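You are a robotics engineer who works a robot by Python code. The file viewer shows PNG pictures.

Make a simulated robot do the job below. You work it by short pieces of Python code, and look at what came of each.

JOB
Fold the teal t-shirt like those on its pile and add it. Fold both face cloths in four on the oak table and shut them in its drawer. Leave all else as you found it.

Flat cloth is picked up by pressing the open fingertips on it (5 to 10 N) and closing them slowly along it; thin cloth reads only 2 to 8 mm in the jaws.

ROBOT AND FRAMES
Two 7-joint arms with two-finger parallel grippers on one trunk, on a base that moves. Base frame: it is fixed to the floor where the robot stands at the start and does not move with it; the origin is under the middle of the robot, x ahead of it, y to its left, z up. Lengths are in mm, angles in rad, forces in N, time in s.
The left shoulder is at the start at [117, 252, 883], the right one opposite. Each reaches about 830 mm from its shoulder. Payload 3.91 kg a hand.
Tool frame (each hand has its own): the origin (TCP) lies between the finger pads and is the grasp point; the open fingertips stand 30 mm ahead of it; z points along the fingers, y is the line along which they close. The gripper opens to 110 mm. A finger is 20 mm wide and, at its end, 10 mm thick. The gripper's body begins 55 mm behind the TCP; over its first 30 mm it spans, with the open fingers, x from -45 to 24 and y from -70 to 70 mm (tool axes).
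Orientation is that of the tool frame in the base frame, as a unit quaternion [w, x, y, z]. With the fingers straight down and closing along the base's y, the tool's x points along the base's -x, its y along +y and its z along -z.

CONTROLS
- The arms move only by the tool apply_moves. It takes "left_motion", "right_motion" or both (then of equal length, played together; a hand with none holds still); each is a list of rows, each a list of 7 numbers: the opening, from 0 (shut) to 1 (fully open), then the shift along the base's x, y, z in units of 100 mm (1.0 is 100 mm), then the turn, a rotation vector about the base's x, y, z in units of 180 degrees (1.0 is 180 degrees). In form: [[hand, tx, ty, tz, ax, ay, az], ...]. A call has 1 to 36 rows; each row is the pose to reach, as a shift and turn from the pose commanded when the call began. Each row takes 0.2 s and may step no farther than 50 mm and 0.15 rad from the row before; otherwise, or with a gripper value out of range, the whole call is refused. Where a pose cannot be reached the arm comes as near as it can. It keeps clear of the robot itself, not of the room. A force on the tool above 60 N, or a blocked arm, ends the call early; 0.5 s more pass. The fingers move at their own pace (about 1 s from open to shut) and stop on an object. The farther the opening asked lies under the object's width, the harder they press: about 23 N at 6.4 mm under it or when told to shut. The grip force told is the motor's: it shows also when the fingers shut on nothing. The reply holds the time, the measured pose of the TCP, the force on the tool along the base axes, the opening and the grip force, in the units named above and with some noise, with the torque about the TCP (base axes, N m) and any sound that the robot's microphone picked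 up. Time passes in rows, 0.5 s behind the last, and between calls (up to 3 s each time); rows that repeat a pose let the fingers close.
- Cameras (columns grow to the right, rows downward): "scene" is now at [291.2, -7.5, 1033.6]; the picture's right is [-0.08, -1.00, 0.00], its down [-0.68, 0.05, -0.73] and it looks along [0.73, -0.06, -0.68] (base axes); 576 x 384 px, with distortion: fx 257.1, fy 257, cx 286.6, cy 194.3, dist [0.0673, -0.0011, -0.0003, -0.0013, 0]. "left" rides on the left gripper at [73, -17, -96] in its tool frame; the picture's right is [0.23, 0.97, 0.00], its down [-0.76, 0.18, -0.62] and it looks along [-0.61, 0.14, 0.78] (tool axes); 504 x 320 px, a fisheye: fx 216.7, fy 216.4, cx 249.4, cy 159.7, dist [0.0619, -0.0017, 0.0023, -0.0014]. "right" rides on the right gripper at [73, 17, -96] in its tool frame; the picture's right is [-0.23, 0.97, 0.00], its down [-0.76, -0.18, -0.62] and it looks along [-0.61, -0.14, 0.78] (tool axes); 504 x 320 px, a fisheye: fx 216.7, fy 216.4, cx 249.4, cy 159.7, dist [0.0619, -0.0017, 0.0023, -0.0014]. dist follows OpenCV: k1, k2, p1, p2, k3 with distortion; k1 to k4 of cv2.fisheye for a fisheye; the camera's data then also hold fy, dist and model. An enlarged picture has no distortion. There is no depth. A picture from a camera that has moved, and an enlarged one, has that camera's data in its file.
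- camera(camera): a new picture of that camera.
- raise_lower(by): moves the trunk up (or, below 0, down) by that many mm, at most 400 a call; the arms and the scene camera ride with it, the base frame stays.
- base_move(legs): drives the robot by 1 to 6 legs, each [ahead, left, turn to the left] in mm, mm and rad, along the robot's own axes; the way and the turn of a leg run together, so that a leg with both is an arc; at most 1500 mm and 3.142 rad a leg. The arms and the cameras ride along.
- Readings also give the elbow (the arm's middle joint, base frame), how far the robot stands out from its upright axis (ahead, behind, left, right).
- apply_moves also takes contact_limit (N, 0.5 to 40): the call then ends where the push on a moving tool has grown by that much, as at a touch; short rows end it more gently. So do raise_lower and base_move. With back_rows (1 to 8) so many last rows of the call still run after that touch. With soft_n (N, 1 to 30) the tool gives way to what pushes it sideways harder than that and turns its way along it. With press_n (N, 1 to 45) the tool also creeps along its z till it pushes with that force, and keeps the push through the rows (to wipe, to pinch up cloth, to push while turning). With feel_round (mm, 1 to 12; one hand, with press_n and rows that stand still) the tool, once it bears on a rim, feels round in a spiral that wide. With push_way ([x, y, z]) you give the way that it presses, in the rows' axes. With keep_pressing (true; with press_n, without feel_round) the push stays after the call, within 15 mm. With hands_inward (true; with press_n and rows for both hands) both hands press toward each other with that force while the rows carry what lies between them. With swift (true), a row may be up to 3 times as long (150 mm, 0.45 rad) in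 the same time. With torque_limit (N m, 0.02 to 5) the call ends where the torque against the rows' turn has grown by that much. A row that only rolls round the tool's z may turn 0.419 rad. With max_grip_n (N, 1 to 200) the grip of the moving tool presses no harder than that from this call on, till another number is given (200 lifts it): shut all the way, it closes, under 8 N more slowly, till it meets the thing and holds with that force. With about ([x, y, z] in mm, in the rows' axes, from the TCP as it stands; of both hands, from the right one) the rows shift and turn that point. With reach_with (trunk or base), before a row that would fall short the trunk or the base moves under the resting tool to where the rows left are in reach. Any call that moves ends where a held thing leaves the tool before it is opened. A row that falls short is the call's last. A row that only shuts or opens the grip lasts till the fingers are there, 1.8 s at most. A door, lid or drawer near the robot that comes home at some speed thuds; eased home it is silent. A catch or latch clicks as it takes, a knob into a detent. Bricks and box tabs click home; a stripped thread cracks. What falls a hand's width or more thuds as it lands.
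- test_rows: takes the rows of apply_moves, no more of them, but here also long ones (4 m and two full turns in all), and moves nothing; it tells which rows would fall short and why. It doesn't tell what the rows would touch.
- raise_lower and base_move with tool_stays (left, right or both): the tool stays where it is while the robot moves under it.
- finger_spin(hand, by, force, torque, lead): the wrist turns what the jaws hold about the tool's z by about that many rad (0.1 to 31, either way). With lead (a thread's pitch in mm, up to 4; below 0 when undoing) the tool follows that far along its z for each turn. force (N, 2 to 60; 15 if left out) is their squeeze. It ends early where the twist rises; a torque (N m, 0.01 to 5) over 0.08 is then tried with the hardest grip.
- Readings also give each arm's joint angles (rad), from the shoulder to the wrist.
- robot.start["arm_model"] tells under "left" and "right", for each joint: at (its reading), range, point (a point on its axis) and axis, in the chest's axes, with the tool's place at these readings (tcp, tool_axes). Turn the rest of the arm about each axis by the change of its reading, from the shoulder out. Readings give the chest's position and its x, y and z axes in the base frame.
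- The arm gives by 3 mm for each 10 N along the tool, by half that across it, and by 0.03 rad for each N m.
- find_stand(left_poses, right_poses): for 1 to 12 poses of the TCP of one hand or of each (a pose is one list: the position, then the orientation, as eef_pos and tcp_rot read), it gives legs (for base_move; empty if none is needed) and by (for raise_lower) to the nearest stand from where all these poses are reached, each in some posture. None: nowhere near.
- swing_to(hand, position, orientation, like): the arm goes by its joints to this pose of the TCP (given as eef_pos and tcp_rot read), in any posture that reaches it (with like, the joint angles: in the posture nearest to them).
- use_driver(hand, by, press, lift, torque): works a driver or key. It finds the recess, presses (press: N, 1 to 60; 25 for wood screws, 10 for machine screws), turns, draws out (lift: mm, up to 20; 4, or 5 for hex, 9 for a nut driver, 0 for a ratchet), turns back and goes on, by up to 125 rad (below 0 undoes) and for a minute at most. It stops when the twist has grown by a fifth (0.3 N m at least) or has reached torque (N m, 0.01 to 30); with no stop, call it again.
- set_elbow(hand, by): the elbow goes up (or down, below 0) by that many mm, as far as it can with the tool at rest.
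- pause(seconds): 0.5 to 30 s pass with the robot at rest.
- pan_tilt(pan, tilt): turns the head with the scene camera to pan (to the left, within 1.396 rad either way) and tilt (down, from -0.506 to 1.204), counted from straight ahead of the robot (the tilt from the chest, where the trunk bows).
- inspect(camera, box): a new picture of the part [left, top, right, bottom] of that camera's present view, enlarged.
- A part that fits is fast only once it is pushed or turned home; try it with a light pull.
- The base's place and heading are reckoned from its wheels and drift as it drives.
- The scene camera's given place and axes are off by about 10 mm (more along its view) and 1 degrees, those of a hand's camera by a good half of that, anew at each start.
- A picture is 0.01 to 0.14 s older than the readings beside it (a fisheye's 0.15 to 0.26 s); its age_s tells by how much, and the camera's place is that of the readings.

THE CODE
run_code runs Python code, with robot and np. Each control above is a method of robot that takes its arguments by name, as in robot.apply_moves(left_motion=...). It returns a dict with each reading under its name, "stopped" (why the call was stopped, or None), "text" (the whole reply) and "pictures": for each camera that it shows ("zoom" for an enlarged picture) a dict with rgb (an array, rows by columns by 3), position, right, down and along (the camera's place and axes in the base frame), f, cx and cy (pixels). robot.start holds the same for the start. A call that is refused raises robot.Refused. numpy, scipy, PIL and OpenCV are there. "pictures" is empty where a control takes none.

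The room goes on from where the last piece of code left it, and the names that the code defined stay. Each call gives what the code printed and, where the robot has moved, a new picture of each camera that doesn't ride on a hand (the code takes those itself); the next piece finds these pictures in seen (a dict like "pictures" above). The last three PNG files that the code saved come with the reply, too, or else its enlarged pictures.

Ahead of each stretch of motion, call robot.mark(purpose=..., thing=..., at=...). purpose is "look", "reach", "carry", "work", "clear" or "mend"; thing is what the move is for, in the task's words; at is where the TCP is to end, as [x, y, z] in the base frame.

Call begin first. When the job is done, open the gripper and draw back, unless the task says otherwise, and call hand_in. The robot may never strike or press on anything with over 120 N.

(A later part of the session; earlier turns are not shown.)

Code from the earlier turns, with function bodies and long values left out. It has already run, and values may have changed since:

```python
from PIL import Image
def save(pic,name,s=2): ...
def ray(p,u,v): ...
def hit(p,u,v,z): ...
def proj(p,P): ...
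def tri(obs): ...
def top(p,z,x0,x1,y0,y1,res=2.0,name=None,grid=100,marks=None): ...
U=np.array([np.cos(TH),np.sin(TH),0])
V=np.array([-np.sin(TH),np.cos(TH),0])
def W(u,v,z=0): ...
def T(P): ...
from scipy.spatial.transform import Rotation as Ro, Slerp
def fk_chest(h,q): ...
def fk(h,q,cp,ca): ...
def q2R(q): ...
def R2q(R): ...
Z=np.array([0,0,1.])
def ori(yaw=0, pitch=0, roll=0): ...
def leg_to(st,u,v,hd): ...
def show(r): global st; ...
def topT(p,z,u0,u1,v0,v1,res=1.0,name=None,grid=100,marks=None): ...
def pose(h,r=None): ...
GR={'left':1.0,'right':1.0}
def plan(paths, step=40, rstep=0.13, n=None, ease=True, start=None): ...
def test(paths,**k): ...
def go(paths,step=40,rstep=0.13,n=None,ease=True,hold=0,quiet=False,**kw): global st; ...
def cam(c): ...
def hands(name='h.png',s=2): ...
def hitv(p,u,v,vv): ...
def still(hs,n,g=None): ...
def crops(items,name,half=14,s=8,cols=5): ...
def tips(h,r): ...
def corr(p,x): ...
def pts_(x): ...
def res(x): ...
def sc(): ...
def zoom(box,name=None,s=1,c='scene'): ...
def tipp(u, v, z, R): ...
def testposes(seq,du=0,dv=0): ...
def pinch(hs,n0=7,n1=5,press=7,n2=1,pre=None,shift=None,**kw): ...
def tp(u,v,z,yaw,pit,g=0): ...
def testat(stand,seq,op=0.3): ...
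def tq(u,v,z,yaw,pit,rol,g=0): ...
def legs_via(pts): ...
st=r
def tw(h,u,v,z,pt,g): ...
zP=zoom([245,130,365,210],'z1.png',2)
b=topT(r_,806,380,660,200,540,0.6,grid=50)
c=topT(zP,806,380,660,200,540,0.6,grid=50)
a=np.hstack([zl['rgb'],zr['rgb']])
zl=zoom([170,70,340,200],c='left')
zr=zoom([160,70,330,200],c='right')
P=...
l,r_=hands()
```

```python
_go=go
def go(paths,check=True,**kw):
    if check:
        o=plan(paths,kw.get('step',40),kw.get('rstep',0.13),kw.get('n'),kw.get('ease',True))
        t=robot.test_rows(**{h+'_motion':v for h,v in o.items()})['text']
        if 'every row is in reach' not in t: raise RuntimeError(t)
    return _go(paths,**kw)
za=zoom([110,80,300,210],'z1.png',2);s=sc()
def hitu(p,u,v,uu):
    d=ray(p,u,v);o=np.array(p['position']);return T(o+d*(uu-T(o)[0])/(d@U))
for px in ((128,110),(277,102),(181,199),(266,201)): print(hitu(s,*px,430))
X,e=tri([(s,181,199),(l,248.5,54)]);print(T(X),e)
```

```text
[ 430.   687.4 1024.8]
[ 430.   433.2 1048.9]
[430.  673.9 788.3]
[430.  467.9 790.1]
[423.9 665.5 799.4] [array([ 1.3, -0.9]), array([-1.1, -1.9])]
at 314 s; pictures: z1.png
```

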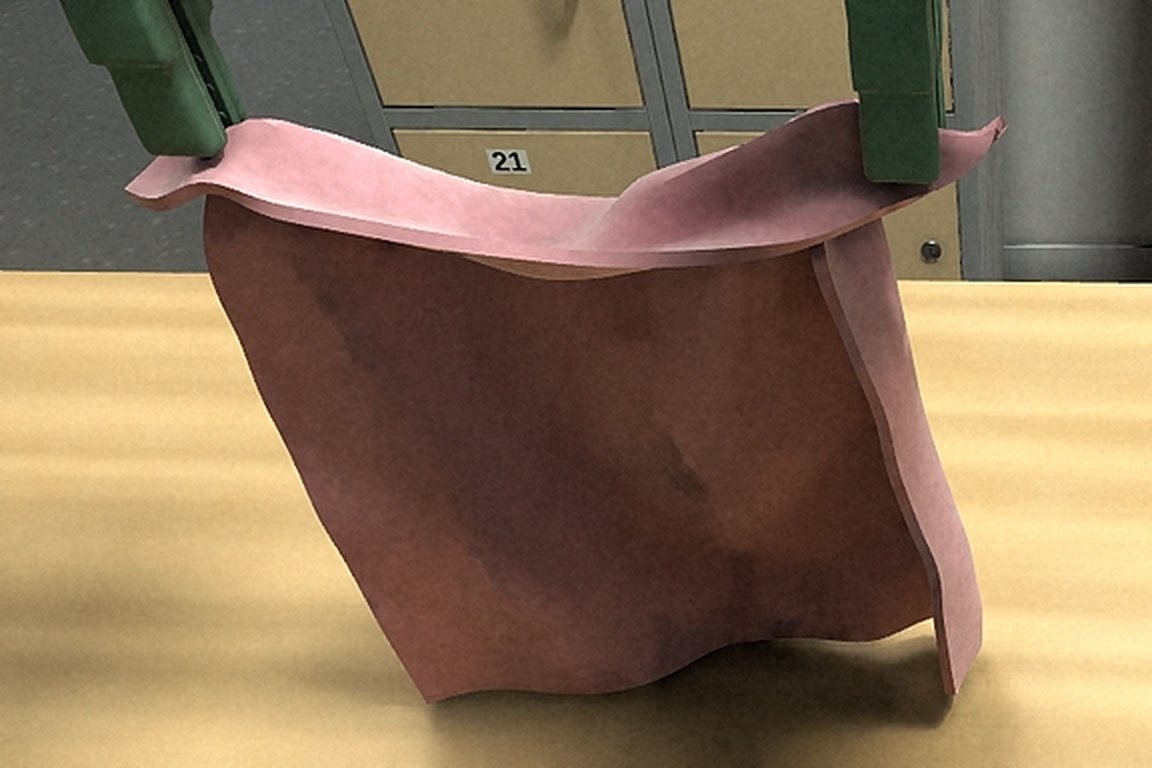

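```python
robot.mark(purpose='carry',thing='pink face cloth',at=list(W(-55,735,1085)))
P={'left':[((330,640,1088),ori(285),0),((192,590,1085),ori(305),0)],'right':[((332,425,1090),ori(75),0),((196,366,1089),ori(55),0)]}
r=go(P,step=30)
r=robot.base_move(legs=legs_via([(-425,555,1)]));show(r)
l,r_=hands()
za=zoom([130,90,400,330],'z1.png',2)
```

```text
t 315.0 stop stopped in row 3 (left hand): the held thing left the tool; the commanded pose is now the measured one base [-177.3  391.3] 0.037 chest z 1141.0 out [640.0, 290.0, 500.0, 310.0]
  left [ 392.1  652.6 1077.4] F [-0.3, 0.1, -0.8] w 0.0 g 15.7 elb [ 151.5  829.8 1189.1] q [2.24, 0.64, -1.46, 1.39, 1.68, -1.82, -0.73]
  right [ 393.7  446.7 1078.7] F [-0.1, -0.3, -0.8] w 6.6 g 4.8 elb [ 218.2  202.4 1199. ] q [2.24, -0.06, -1.42, 0.93, 1.65, -1.8, -0.43]
  >> ["left joints allow a turn about the tool's z of: [2.269, -3.665]", "right joints allow a turn about the tool's z of: [3.491, -2.443]", 'stops so far: 1', 'stopped in row 3 (left hand): the held thing left the tool; the commanded pose is now the measured one']
t 317.8 stop None base [-419.7  554.7] 0.019 chest z 1141.1 out [630.0, 290.0, 500.0, 310.0]
  left [ 153.   803.5 1078.2] F [-0.1, 0.3, -0.4] w 0.0 g 15.1 elb [ -83.1  984.9 1188.9] q [2.24, 0.64, -1.46, 1.39, 1.68, -1.82, -0.73]
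  right [ 151.3  597.9 1079.9] F [-0.4, -0.6, -1.2] w 6.6 g 5.9 elb [ -27.6  357.5 1198.9] q [2.24, -0.06, -1.42, 0.93, 1.65, -1.8, -0.43]
  >> ['stops so far: 1']
at 320 s; pictures: scene, h.png, z1.png
```

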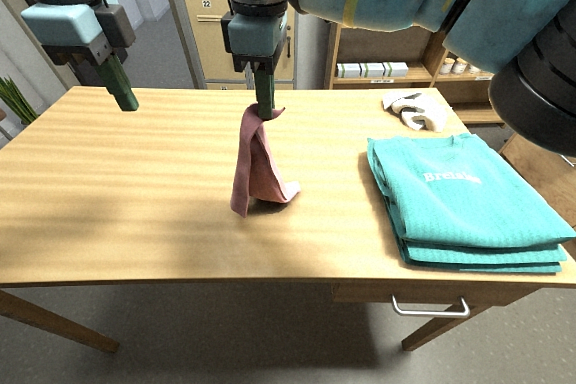

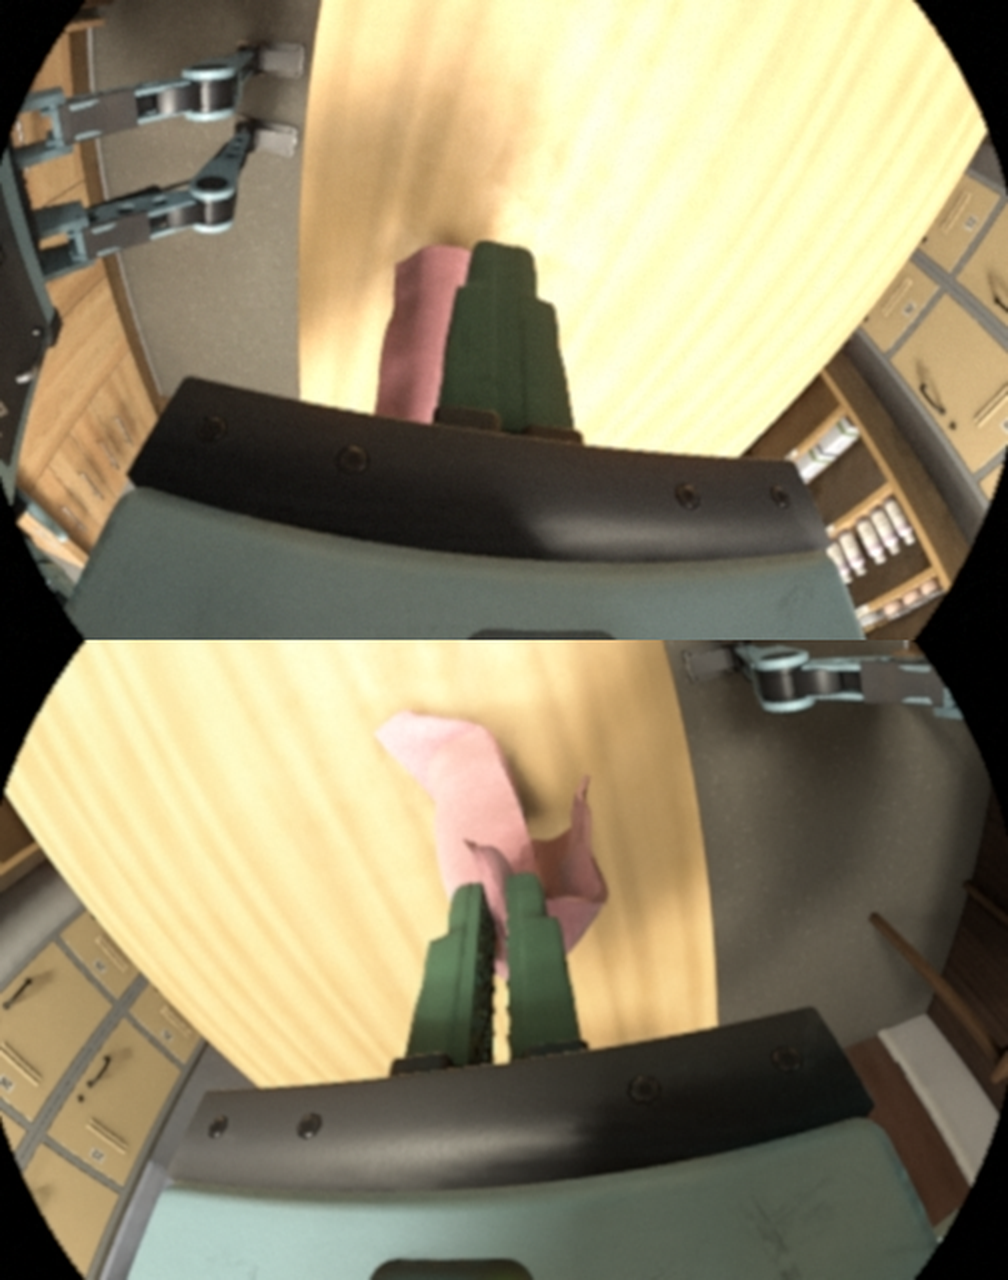

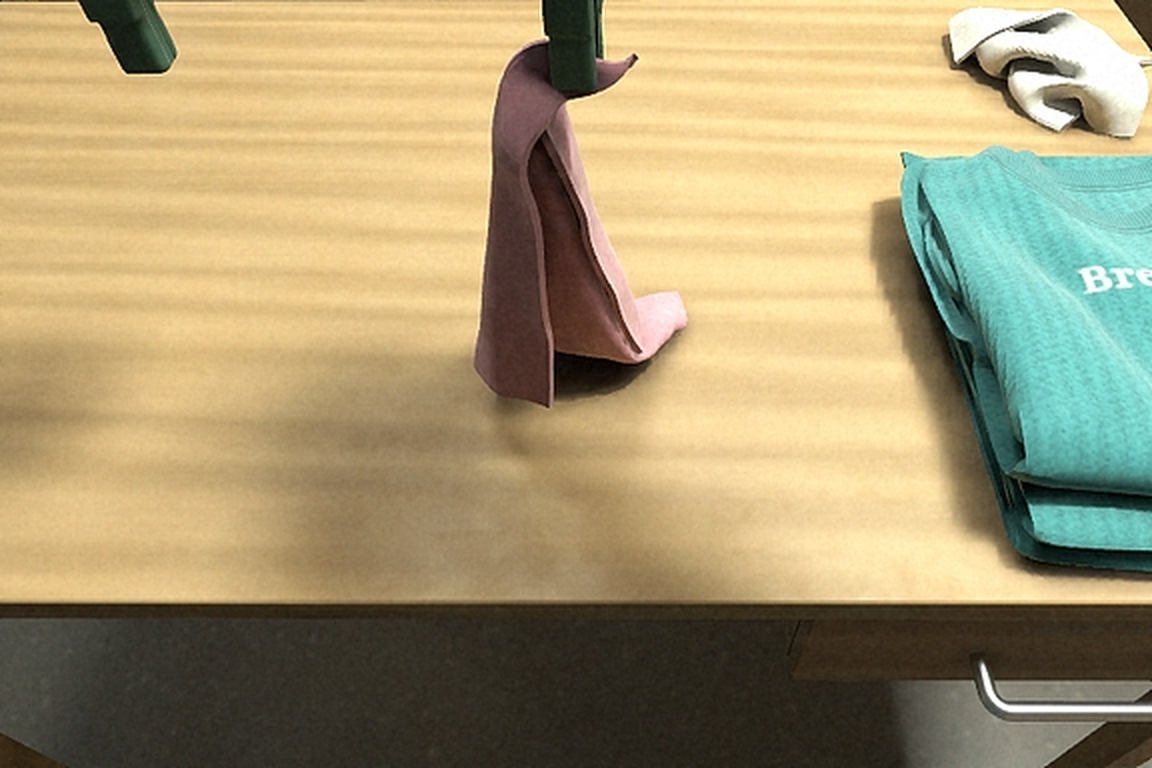

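```python
def hor(yaw=0,down=0,roll=0):
    # fingers along +u (yawed CCW by yaw, tipped down by down); roll 0: closing axis level, camera on top
    R0=np.stack([Z,-V,U],1)
    return Ro.from_rotvec(Z*np.radians(yaw)).as_matrix()@Ro.from_rotvec(V*np.radians(down)).as_matrix()@Ro.from_rotvec(U*np.radians(roll)).as_matrix()@R0
print(np.linalg.det(hor()),np.abs(hor(0,90)-ori(180)).max())
robot.mark(purpose='mend',thing='pink face cloth',at=list(W(40,640,930)))
P={'left':[((80,760,1020),hor(30,50),25),((15,665,935),hor(-10,12),44)],'right':[((150,560,1150),ori(40,8),0),((150,520,1195),ori(-10,18),0)]}
test(P)
```

```text
1.0 1.8839956864465817e-16
rows 21
every row is in reach
at 321 s; pictures: scene
```

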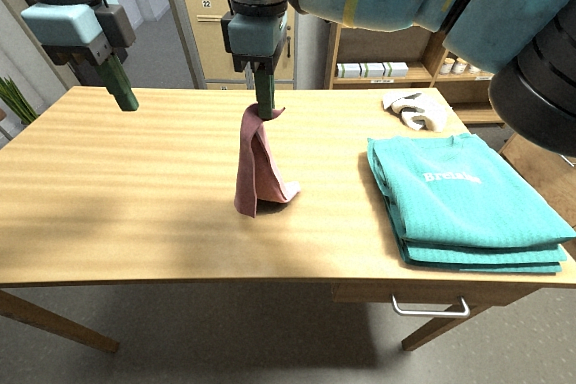

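```python
P={'left':[((80,760,1020),hor(-35,52,180),25),((15,665,940),hor(-10,12,180),44)],'right':[((150,560,1150),ori(40,8),0),((150,520,1195),ori(-10,18),0)]}
r=go(P,step=32)
robot.pause(seconds=1.0)
l,r_=hands()
za=zoom([200,10,400,240],'z1.png',2)
```

```text
Traceback (most recent call last):
  File "code89", line 3, in <module>
    r=go(P,step=32)
  File "code86", line 7, in go
    if 'every row is in reach' not in t: raise RuntimeError(t)
                                         ^^^^^^^^^^^^^^^^^^^^^
RuntimeError: left hand would fall short: row 15, 16, 17, 18 (row 15: joint 4 at its end (1 is at the shoulder); short by 7.0 mm and 0.035 rad; another posture of the arm reaches the last pose; with reach_with the robot looks for a place from which the rows are in reach)
at 323 s; pictures: scene
```

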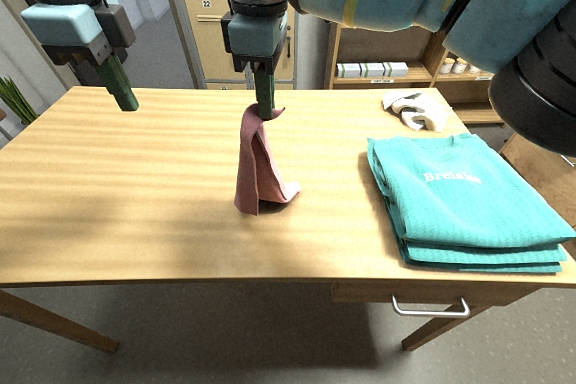

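```python
p=sc()
save(p,'s.png') if True else None
l,r_=hands()
print(st['text'])
```

```text
time: 317.8
left_eef_pos: [925.9, 704.2, 1078.2]
left_tcp_rot: [0.0, 0.764, 0.645, 0.002]
left_contact_force: [-0.1, 0.3, -0.4]
left_ft_torque: [-0.05, -0.02, 0.01]
left_width: 0.0
left_grasp_force: 15.1
left_joint angles: [2.238, 0.635, -1.459, 1.388, 1.681, -1.82, -0.73]
left_elbow: [743.0, 939.1, 1188.9]
right_eef_pos: [872.6, 505.6, 1079.9]
right_tcp_rot: [-0.001, -0.566, 0.824, 0.002]
right_contact_force: [-0.4, -0.6, -1.2]
right_ft_torque: [0.09, -0.05, 0.03]
right_width: 6.6
right_grasp_force: 5.9
right_joint angles: [2.238, -0.058, -1.424, 0.929, 1.651, -1.796, -0.431]
right_elbow: [639.0, 317.9, 1198.9]
trunk travel left (down, up): [-396.0, 119.0]
robot x, y, heading: [309.1, 607.3, -0.235]
stands out: [630.0, 290.0, 500.0, 310.0]
chest position: [353.7, 595.9, 1141.1]
chest axes: [[0.8649, -0.2084, -0.4567], [0.2341, 0.9722, -0.0003], [0.4441, -0.1067, 0.8896]]
head pan, tilt: [0.0, 0.848]
stops so far: 1
at 323 s; pictures: s.png, h.png
```

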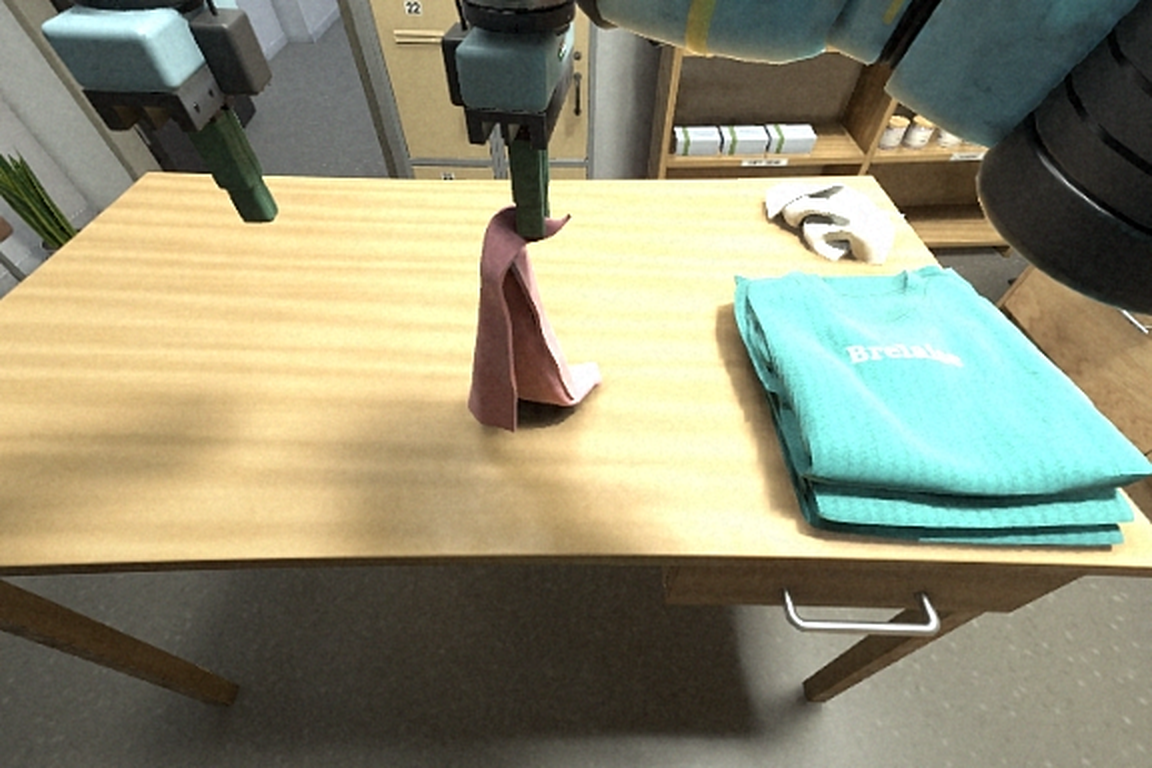

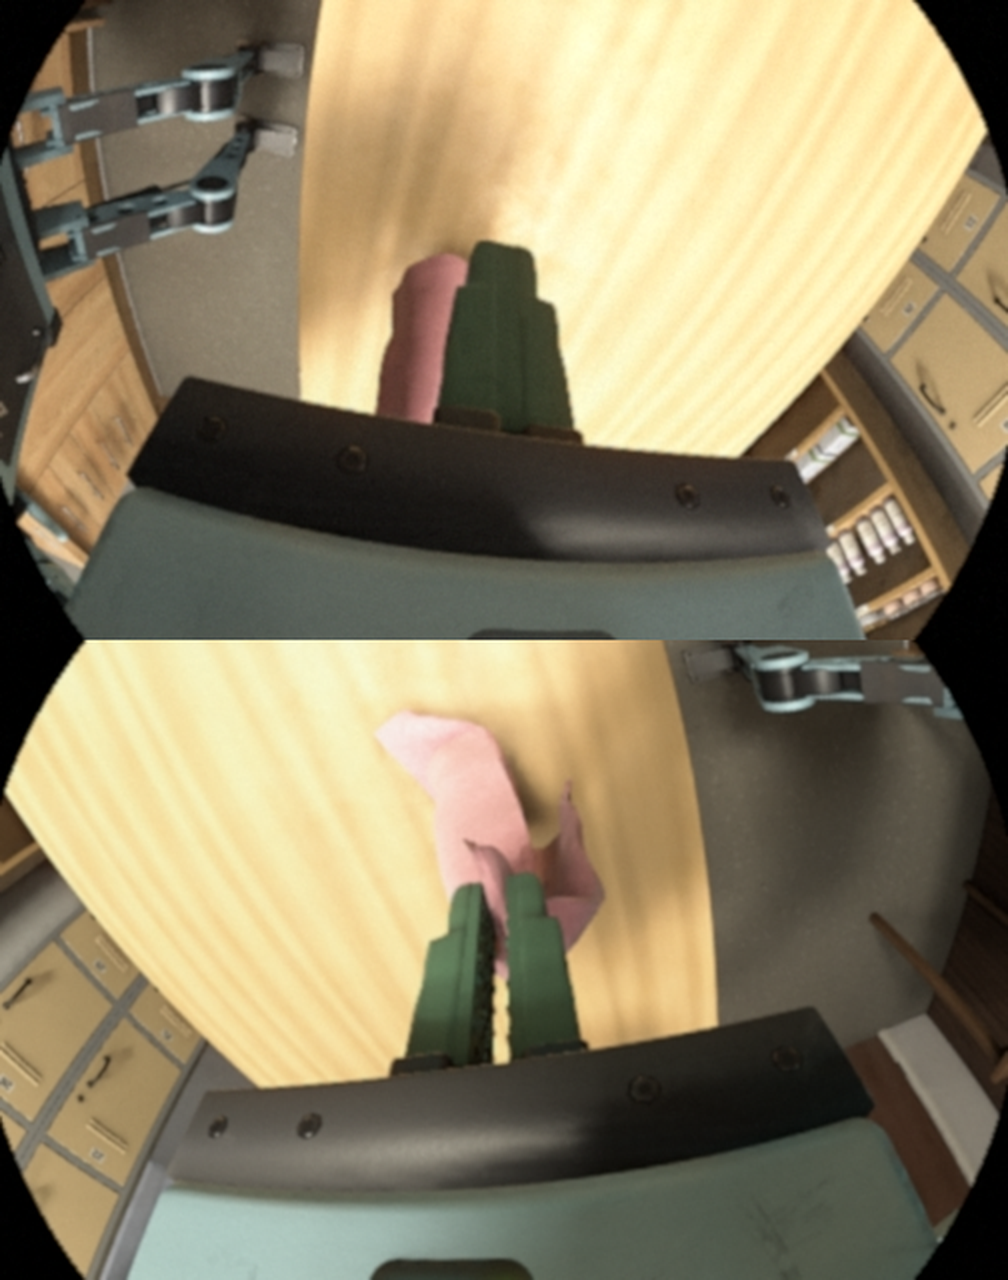

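```python
robot.mark(purpose='mend',thing='pink face cloth',at=list(W(15,665,935)))
P={'left':[((80,760,1020),hor(30,50),25),((15,665,935),hor(-10,12),44)],'right':[((150,560,1150),ori(40,8),0),((150,520,1195),ori(-10,18),0)]}
r=go(P)
p=sc();save(p,'s.png');l,r_=hands()
```

```text
t 327.7 stop None base [-419.9  555. ] 0.019 chest z 1141.0 out [600.0, 290.0, 480.0, 370.0]
  left [ 15.  665.3 935.2] F [0.1, 1.0, 0.2] w 44.2 g 0.0 elb [ -65.7  962.5 1094.8] q [1.98, 0.54, -2.2, 2.46, -0.29, -1.76, -1.17]
  right [ 150.3  520.3 1194. ] F [0.0, -0.2, -1.4] w 6.6 g 5.4 elb [ -45.5  267.3 1262.9] q [2.44, 0.21, -1.4, 1.28, 1.59, -1.78, 1.26]
  >> ["left joints allow a turn about the tool's z of: [2.269, -5.934]", "right joints allow a turn about the tool's z of: [1.745, -4.189]", 'stops so far: 1']
at 330 s; pictures: scene, s.png, h.png
```

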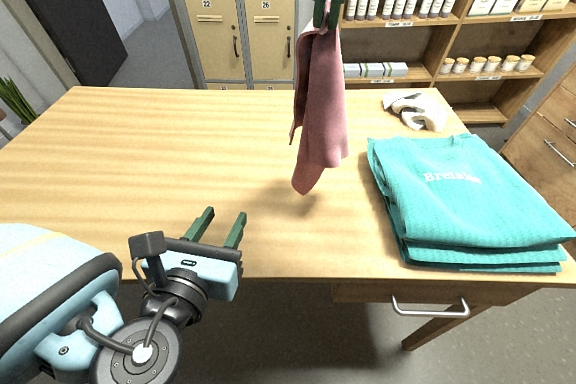

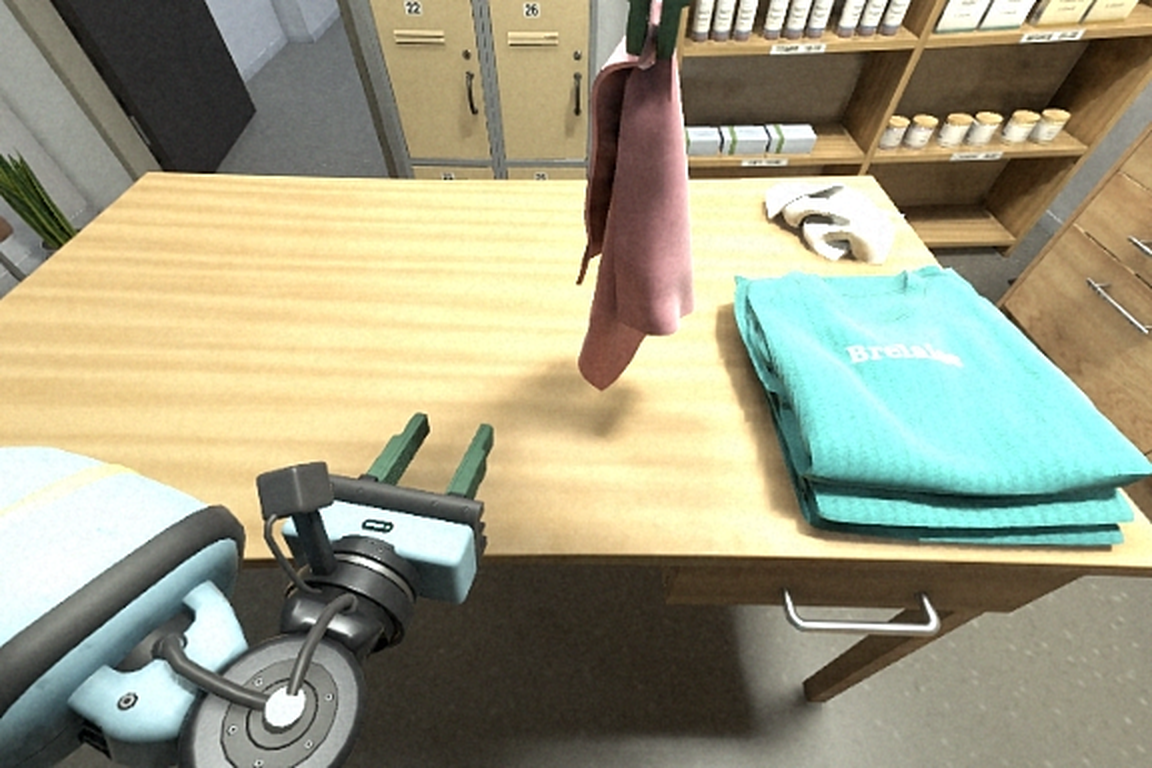

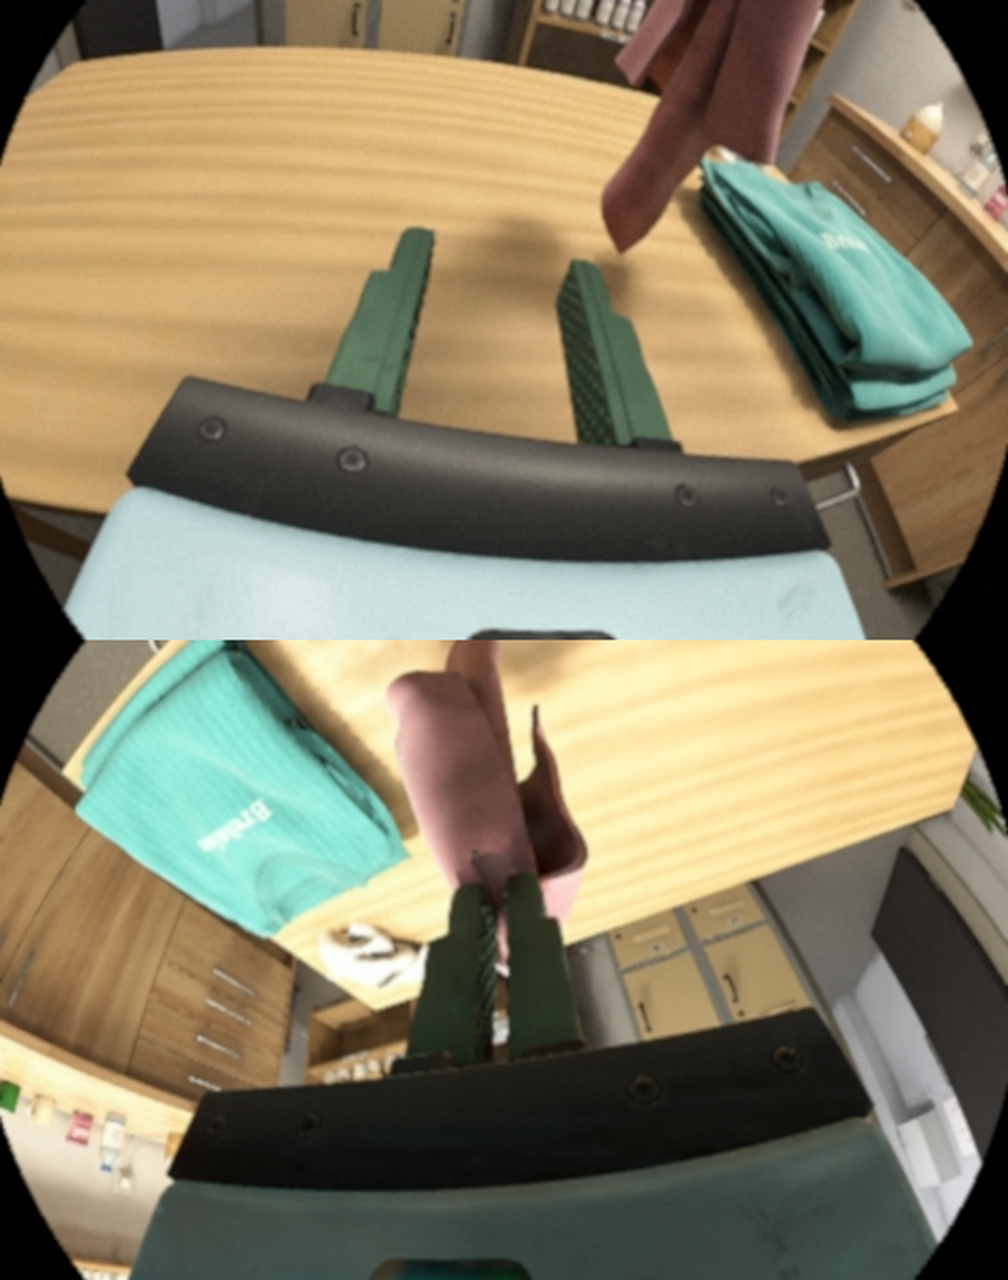

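```python
for lp in [(633,85),(615,62)]:
    X,e=tri([(p,578/2,284/2),(l,lp[0]/2,lp[1]/2),(r_,535/2,65/2)]);print(T(X),e)
X,e=tri([(p,578/2,284/2),(r_,535/2,65/2)]);print(T(X),e)
X,e=tri([(p,603/2,390/2),(l,622/2,252/2)]);print('low',T(X),e)
z1=zoom([255,0,375,200],'z1.png',1)
z2=zoom([280,0,430,130],'z2.png',1,'left')
z3=zoom([180,0,320,150],'z3.png',1,'right')
```

```text
[199.2 560.6 954.4] [array([1.6, 2.2]), array([-1.7, -3.5]), array([ 0.2, -0.1])]
[201.2 565.2 958.5] [array([-0.7, -0.2]), array([4.8, 3.6]), array([4.2, 1.1])]
[195.5 561.8 962.3] [array([1. , 0.1]), array([ 1.3, -0.4])]
low [158.  534.4 845.2] [array([0.4, 1.4]), array([-0.5, -2.1])]
at 334 s; pictures: z1.png, z2.png, z3.png
```

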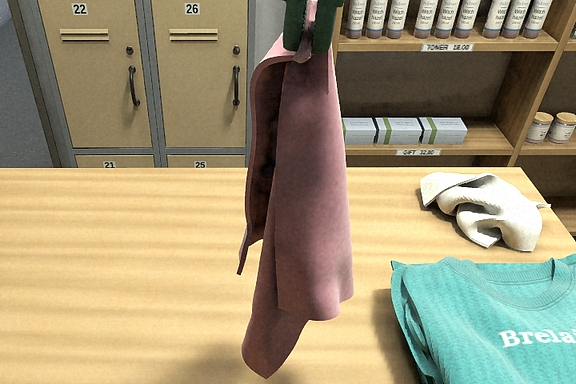

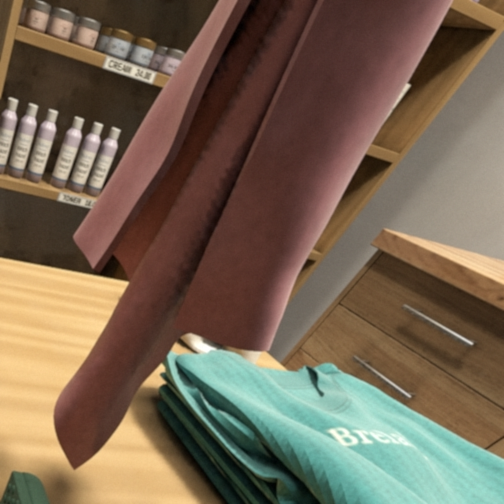

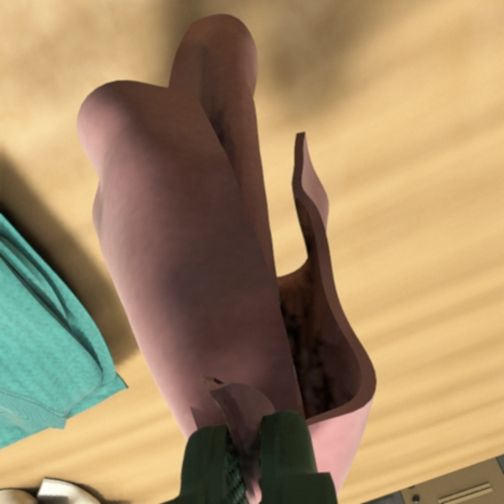

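```python
X,e=tri([(z1,239,274),(z2,98,271),(z3,301,133)]);print('P1',T(X),e)
X,e=tri([(z1,239,274),(z2,98,271)]);print('P1',T(X),e)
X,e=tri([(z2,98,271),(z3,301,133)]);print('P1',T(X),e)
X,e=tri([(z2,74,238),(z3,328,220)]);print('P1b',T(X),e)
X,e=tri([(z1,266,379),(z2,75,468)]);print('low',T(X),e)
X,e=tri([(z1,279,312),(z2,186,334)]);print('P3',T(X),e)
X,e=tri([(z1,250,241),(z2,112,252)]);print('inner',T(X),e)
for z in (950,980,1010):
    print(z,[np.round(T(hit(z3,a,b,z)) if False else hit(z3,a,b,z)) for a,b in [(301,133),(294,180),(328,220),(305,262),(276,280),(268,200),(255,100)]])
print(T(l['position']),T(r_['position']),T(p['position']))
```

```text
P1 [191.5 559.4 955. ] [array([2.2, 3.6]), array([-4.5, -9.3]), array([-3.1, -0.5])]
P1 [190.5 558.9 955.1] [array([2.6, 4.1]), array([-3. , -8.7])]
P1 [191.4 558.1 952.5] [array([-4.5, -3.9]), array([-6.6, -1.7])]
P1b [236.4 558.  954. ] [array([-4.4, -4.2]), array([-6.7, -1.4])]
low [150.7 530.1 846.4] [array([0.6, 2.2]), array([-0.7, -3.4])]
P3 [143.6 522.2 949.3] [array([1.8, 3.9]), array([-1.8, -7.7])]
inner [221.6 544.4 963.6] [array([ 6.5, 10.8]), array([ -6.2, -22.6])]
950 [array([905., 459., 950.]), array([921., 444., 950.]), array([950., 448., 950.]), array([963., 425., 950.]), array([961., 406., 950.]), array([920., 428., 950.]), array([880., 450., 950.])]
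980 [array([892., 461., 980.]), array([906., 448., 980.]), array([933., 451., 980.]), array([944., 430., 980.]), array([942., 413., 980.]), array([906., 434., 980.]), array([869., 453., 980.])]
1010 [array([ 879.,  463., 1010.]), array([ 892.,  452., 1010.]), array([ 916.,  454., 1010.]), array([ 926.,  436., 1010.]), array([ 924.,  420., 1010.]), array([ 891.,  439., 1010.]), array([ 859.,  456., 1010.])]
[ -59.9  696.1 1025.2] [  56.2  549.5 1264.2] [-205.5  559.2 1272.8]
at 334 s; pictures: none, as the robot has not moved
```

```python
R=hor(-12,8)
robot.mark(purpose='reach',thing='pink face cloth',at=list(W(*tipp(228,560,972,R))))
r=go({'left':[((70,610,965),hor(-12,10),36),(tipp(168,561,974,R),R,30)]})
p=sc();l,r_=hands()
z1=zoom([225,70,355,200],'z1.png',1)
z3=zoom([190,0,330,130],'z3.png',1,'right')
```

```text
t 335.4 stop None base [-419.8  554.9] 0.019 chest z 1140.7 out [600.0, 290.0, 400.0, 370.0]
  left [139.8 566.9 978.2] F [0.1, 0.6, -0.1] w 30.4 g 0.0 elb [ -38.3  896.2 1111.1] q [2.02, 0.34, -1.94, 2.01, -0.09, -1.44, -1.25]
  right [ 150.5  520.1 1194. ] F [0.0, -0.7, -1.6] w 6.4 g 5.1 elb [ -45.5  267.3 1262.9] q [2.44, 0.21, -1.4, 1.28, 1.59, -1.78, 1.27]
  >> ["left joints allow a turn about the tool's z of: [2.443, -4.712]", 'stops so far: 1']
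at 336 s; pictures: scene, h.png, z1.png, z3.png
```

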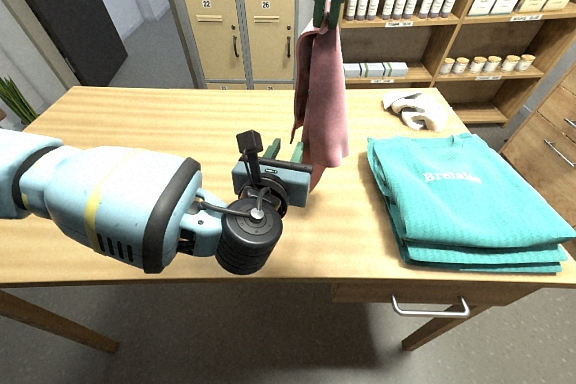

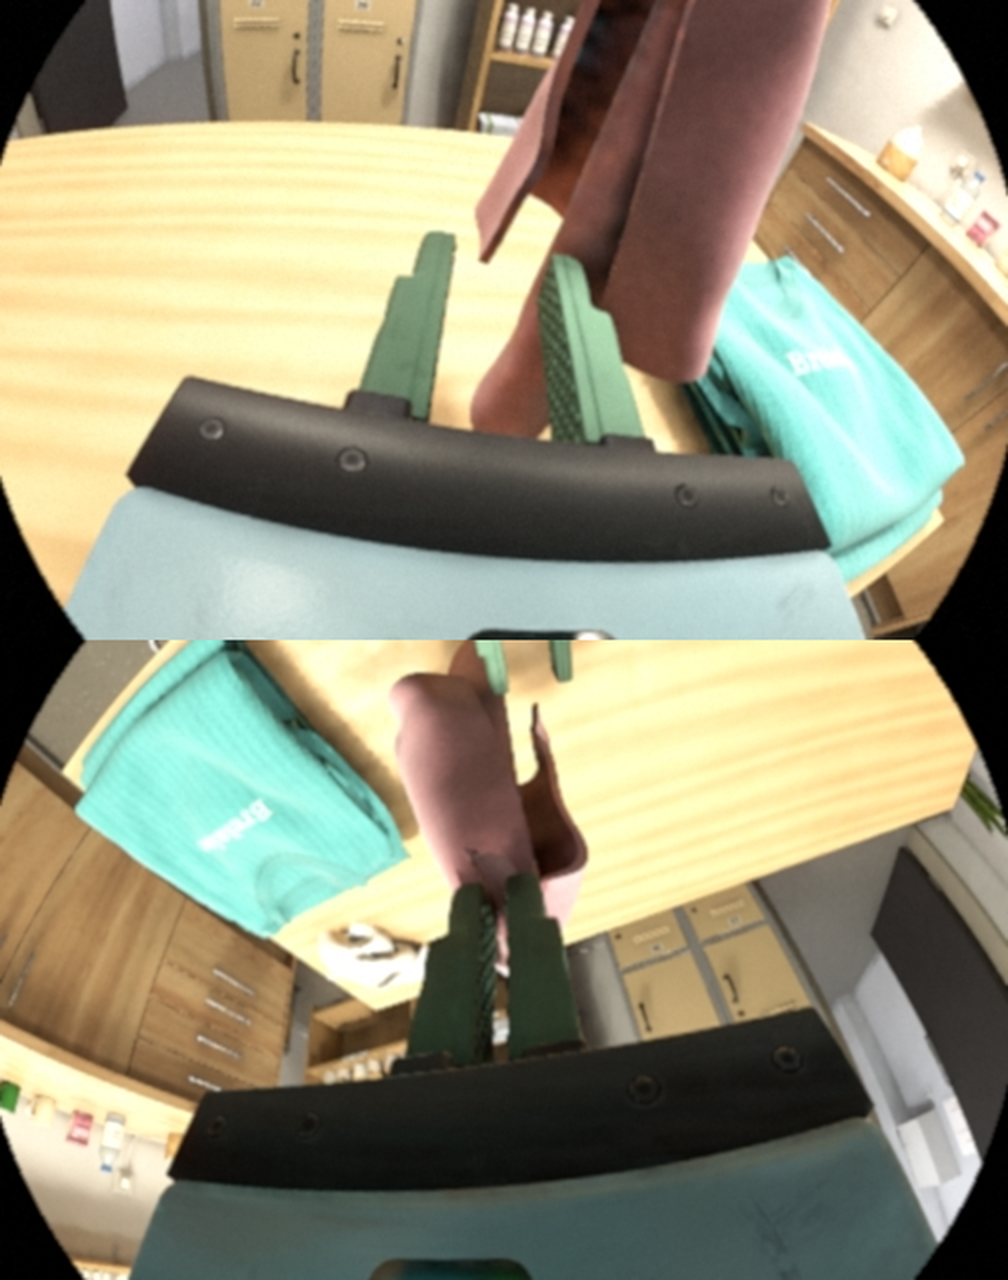

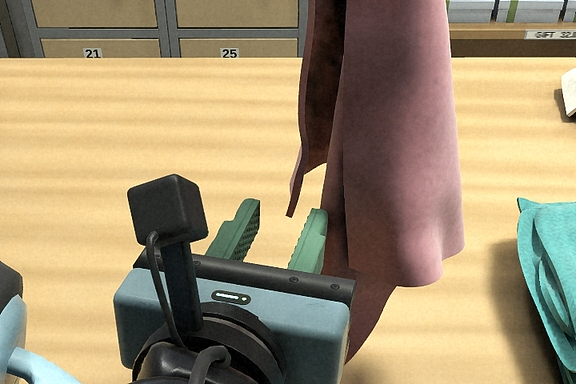

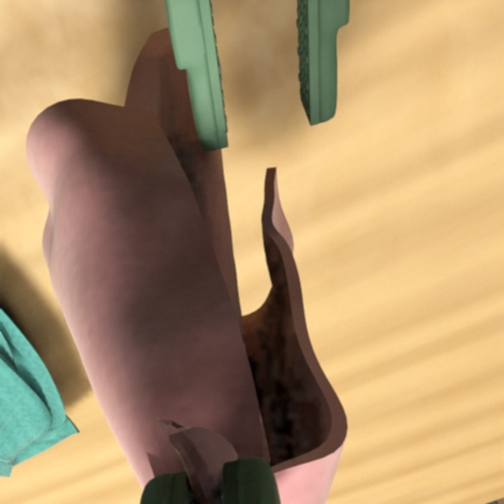

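```python
X,e=tri([(l,485/2,262/2),(z3,271,168),(z1,289,216)]);print('P1',T(X),e)
R=hor(-12,8)
r=go({'left':[(tipp(224,560,970,R),R,28)]},step=25)
r=robot.apply_moves(left_motion=[[0,0,0,0,0,0,0]]);GR['left']=0.;show(r)
p=sc();l,r_=hands()
z1=zoom([225,70,355,200],'z1.png',1)
z3=zoom([190,0,330,130],'z3.png',1,'right')
```

```text
P1 [196.7 559.9 953.2] [array([-2.5, -5.4]), array([-3.9, -2.9]), array([1.6, 4.4])]
t 337.3 stop None base [-419.9  554.9] 0.019 chest z 1140.8 out [650.0, 290.0, 400.0, 370.0]
  left [194.5 565.9 973.9] F [0.3, 0.9, 0.1] w 27.3 g 0.0 elb [ -36.6  889.4 1108.1] q [2.01, 0.32, -1.92, 1.82, -0.08, -1.27, -1.25]
  right [ 150.2  520.2 1194. ] F [0.0, -0.3, -1.4] w 6.4 g 5.1 elb [ -45.5  267.3 1262.9] q [2.44, 0.21, -1.4, 1.28, 1.59, -1.78, 1.27]
  >> ["left joints allow a turn about the tool's z of: [2.443, -4.538]", 'stops so far: 1']
t 338.4 stop None base [-419.9  554.9] 0.019 chest z 1140.8 out [650.0, 290.0, 400.0, 370.0]
  left [194.6 566.1 973.9] F [0.2, 0.8, 0.0] w 3.1 g 23.4 elb [ -36.6  889.4 1108.1] q [2.01, 0.32, -1.92, 1.82, -0.08, -1.27, -1.25]
  right [ 150.4  520.2 1193.9] F [-0.1, -0.2, -1.3] w 6.4 g 5.5 elb [ -45.5  267.3 1262.9] q [2.44, 0.21, -1.4, 1.28, 1.59, -1.78, 1.27]
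  >> ["left joints allow a turn about the tool's z of: [2.443, -4.538]", 'stops so far: 1']
at 342 s; pictures: scene, h.png, z1.png, z3.png
```

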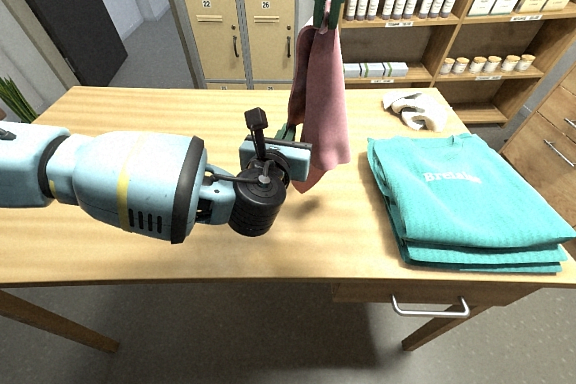

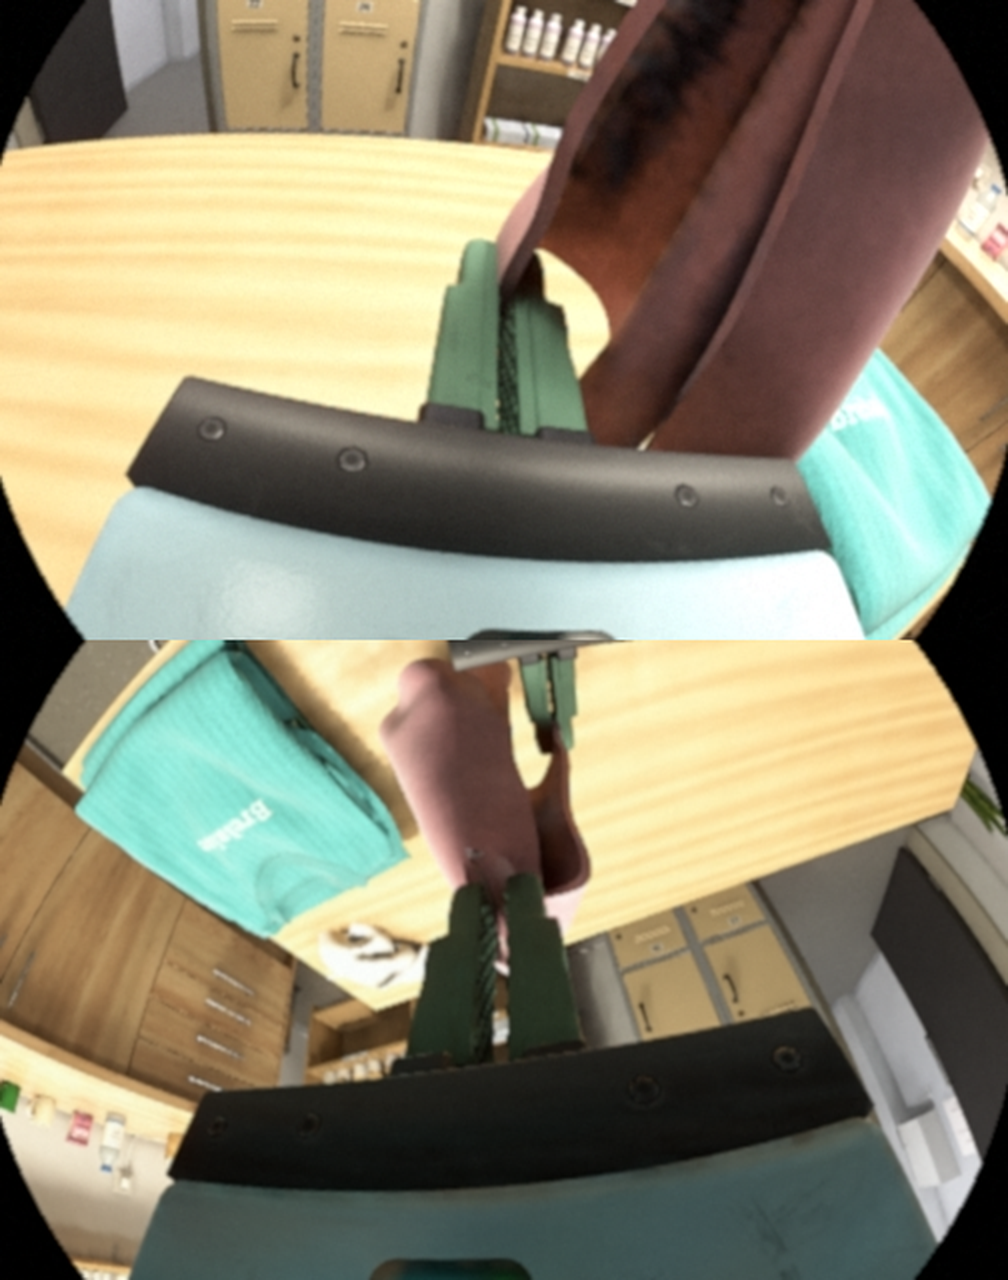

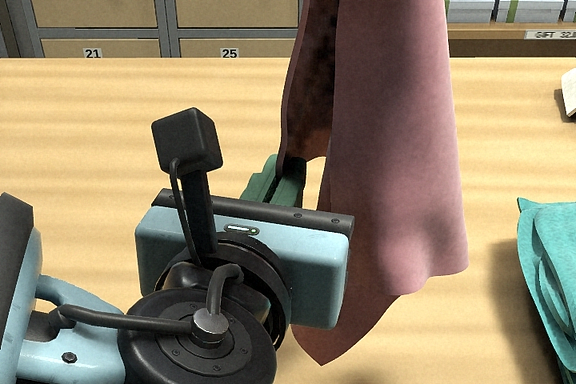

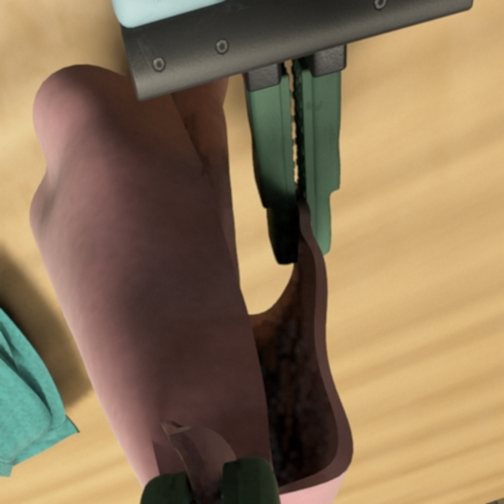

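```python
from scipy.spatial.transform import Slerp
def slerp(R0,R1,t): return Slerp([0,1],Ro.from_matrix([R0,R1]))(t).as_matrix()
def tipof(h):
    r=st;P=np.array(r[h+'_eef_pos']);R=q2R(r[h+'_tcp_rot']);return T(P+30*R[:,2]),R
tl,Rl=tipof('left');tr,Rr=tipof('right');print(tl,tr,np.linalg.norm(tl-tr))
Rl1=ori(90);Rr1=ori(75)
def mk(tl_,Rl_,tr_,Rr_): return (tipp(*tl_,Rl_),Rl_,0),(tipp(*tr_,Rr_),Rr_,0)
seq=[mk((150,655,1000),slerp(Rl,Rl1,.35),(135,520,1150),slerp(Rr,Rr1,.35)),
     mk((70,715,1050),slerp(Rl,Rl1,.7),(80,520,1125),slerp(Rr,Rr1,.7)),
     mk((0,735,1085),Rl1,(0,520,1085),Rr1)]
P={'left':[s[0] for s in seq],'right':[s[1] for s in seq]}
o=test(P)
```

```text
[223.7 560.  969.7] [ 159.6  520.1 1165.3] 209.7328478420974
rows 18
left hand would fall short: row 11, 12, 13, 14, 15, 16, 17, 18 (row 11: joint 7 at its end (1 is at the shoulder); short by 8.0 mm and 0.052 rad; another posture of the arm reaches the last pose; with reach_with the robot looks for a place from which the rows are in reach)
at 345 s; pictures: scene
```

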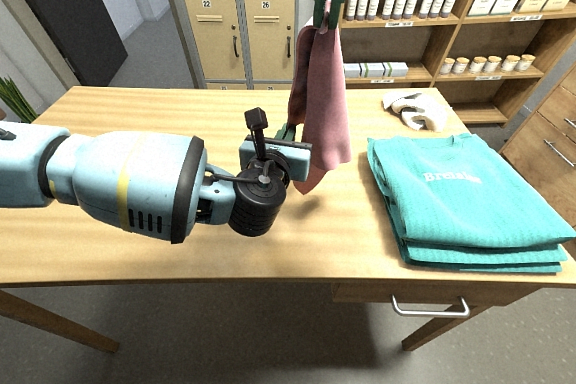

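```python
def S(yl,yl2,vl=735,vr=520):
    return [mk((150,vl-80,1000),slerp(Rl,ori(yl),.35),(135,vr,1150),slerp(Rr,Rr1,.35)),
     mk((70,vl-20,1050),slerp(Rl,ori(yl),.7),(80,vr,1125),slerp(Rr,Rr1,.7)),
     mk((-10,vl,1075),ori(yl),(-10,vr,1075),Rr1),
     mk((-10,vl,1020),ori(yl),(-10,vr,1020),Rr1),
     mk((100,vl,940),ori(yl),(100,vr,940),Rr1),
     mk((215,vl,900),ori(yl),(215,vr,900),Rr1),
     mk((140,vl,915),ori(yl2,20),(140,vr,915),ori(80,20)),
     mk((80,vl,870),ori(yl2,45),(80,vr,870),ori(85,45)),
     mk((30,vl,815),ori(yl2,60),(30,vr,815),ori(85,60))]
for yl,yl2 in [(110,100),(120,110),(130,120)]:
    s_=S(yl,yl2)
    print(yl,yl2);testposes({'left':[a[0] for a in s_],'right':[a[1] for a in s_]})
for stand in [(-450,640,0),(-450,700,-10),(-440,740,-15)]:
  for yl,yl2 in [(95,90),(105,100)]:
    s_=S(yl,yl2)[2:]
    print(yl,yl2,end=' ');testat(stand,{'left':[a[0] for a in s_],'right':[a[1] for a in s_]})
```

```text
110 100
left hand would fall short: row 5, 6, 7, 8 (row 5: joint 6, 7 at its end (1 is at the shoulder); short by 121.0 mm and 0.0 rad; another posture of the arm reaches the last pose; with reach_with the robot looks for a place from which the rows are in reach)
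120 110
left hand would fall short: row 5, 6, 7, 8 (row 5: joint 7 at its end (1 is at the shoulder); short by 55.0 mm and 0.0 rad; another posture of the arm reaches the last pose; with reach_with the robot looks for a place from which the rows are in reach)
130 120
left hand would fall short: row 6, 7 (row 6: joint 7 at its end (1 is at the shoulder); short by 105.0 mm and 0.0 rad; another posture of the arm reaches the last pose; with reach_with the robot looks for a place from which the rows are in reach)
95 90 (-450, 640, 0) left hand would fall short: row 1, 2, 3, 4, 5, 6 (row 1: joint 7 at its end (1 is at the shoulder); short by 52.0 mm and 0.401 rad; another posture of the arm reaches the last pose; with reach_with the robot looks for a place from which the rows are in reach)
105 100 (-450, 640, 0) left hand would fall short: row 3, 4, 5, 6 (row 3: joint 6, 7 at its end (1 is at the shoulder); short by 132.0 mm and 0.0 rad; another posture of the arm reaches the last pose; with reach_with the robot looks for a place from which the rows are in reach)
95 90 (-450, 700, -10) left hand would fall short: row 3, 4, 5, 6 (row 3: joint 6, 7 at its end (1 is at the shoulder); short by 126.0 mm and 0.0 rad; another posture of the arm reaches the last pose; with reach_with the robot looks for a place from which the rows are in reach)
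right hand would fall short: row 4 (row 4: the arm is stretched; short by 9.0 mm and 0.0 rad; another posture of the arm reaches the last pose; with reach_with the robot looks for a place from which the rows are in reach)
105 100 (-450, 700, -10) left hand would fall short: row 3, 4, 5, 6 (row 3: joint 7 at its end (1 is at the shoulder); short by 65.0 mm and 0.0 rad; another posture of the arm reaches the last pose; with reach_with the robot looks for a place from which the rows are in reach)
right hand would fall short: row 4 (row 4: the arm is stretched; short by 9.0 mm and 0.0 rad; another posture of the arm reaches the last pose; with reach_with the robot looks for a place from which the rows are in reach)
95 90 (-440, 740, -15) left hand would fall short: row 3, 4, 5, 6 (row 3: joint 7 at its end (1 is at the shoulder); short by 84.0 mm and 0.0 rad; another posture of the arm reaches the last pose; with reach_with the robot looks for a place from which the rows are in reach)
right hand would fall short: row 4 (row 4: the arm is stretched; short by 18.0 mm and 0.0 rad; another posture of the arm reaches the last pose; with reach_with the robot looks for a place from which the rows are in reach)
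105 100 (-440, 740, -15) left hand would fall short: row 3, 4, 5 (row 3: joint 7 at its end (1 is at the shoulder); short by 20.0 mm and 0.0 rad; another posture of the arm reaches the last pose; with reach_with the robot looks for a place from which the rows are in reach)
right hand would fall short: row 4 (row 4: the arm is stretched; short by 18.0 mm and 0.0 rad; another posture of the arm reaches the last pose; with reach_with the robot looks for a place from which the rows are in reach)
at 345 s; pictures: scene
```

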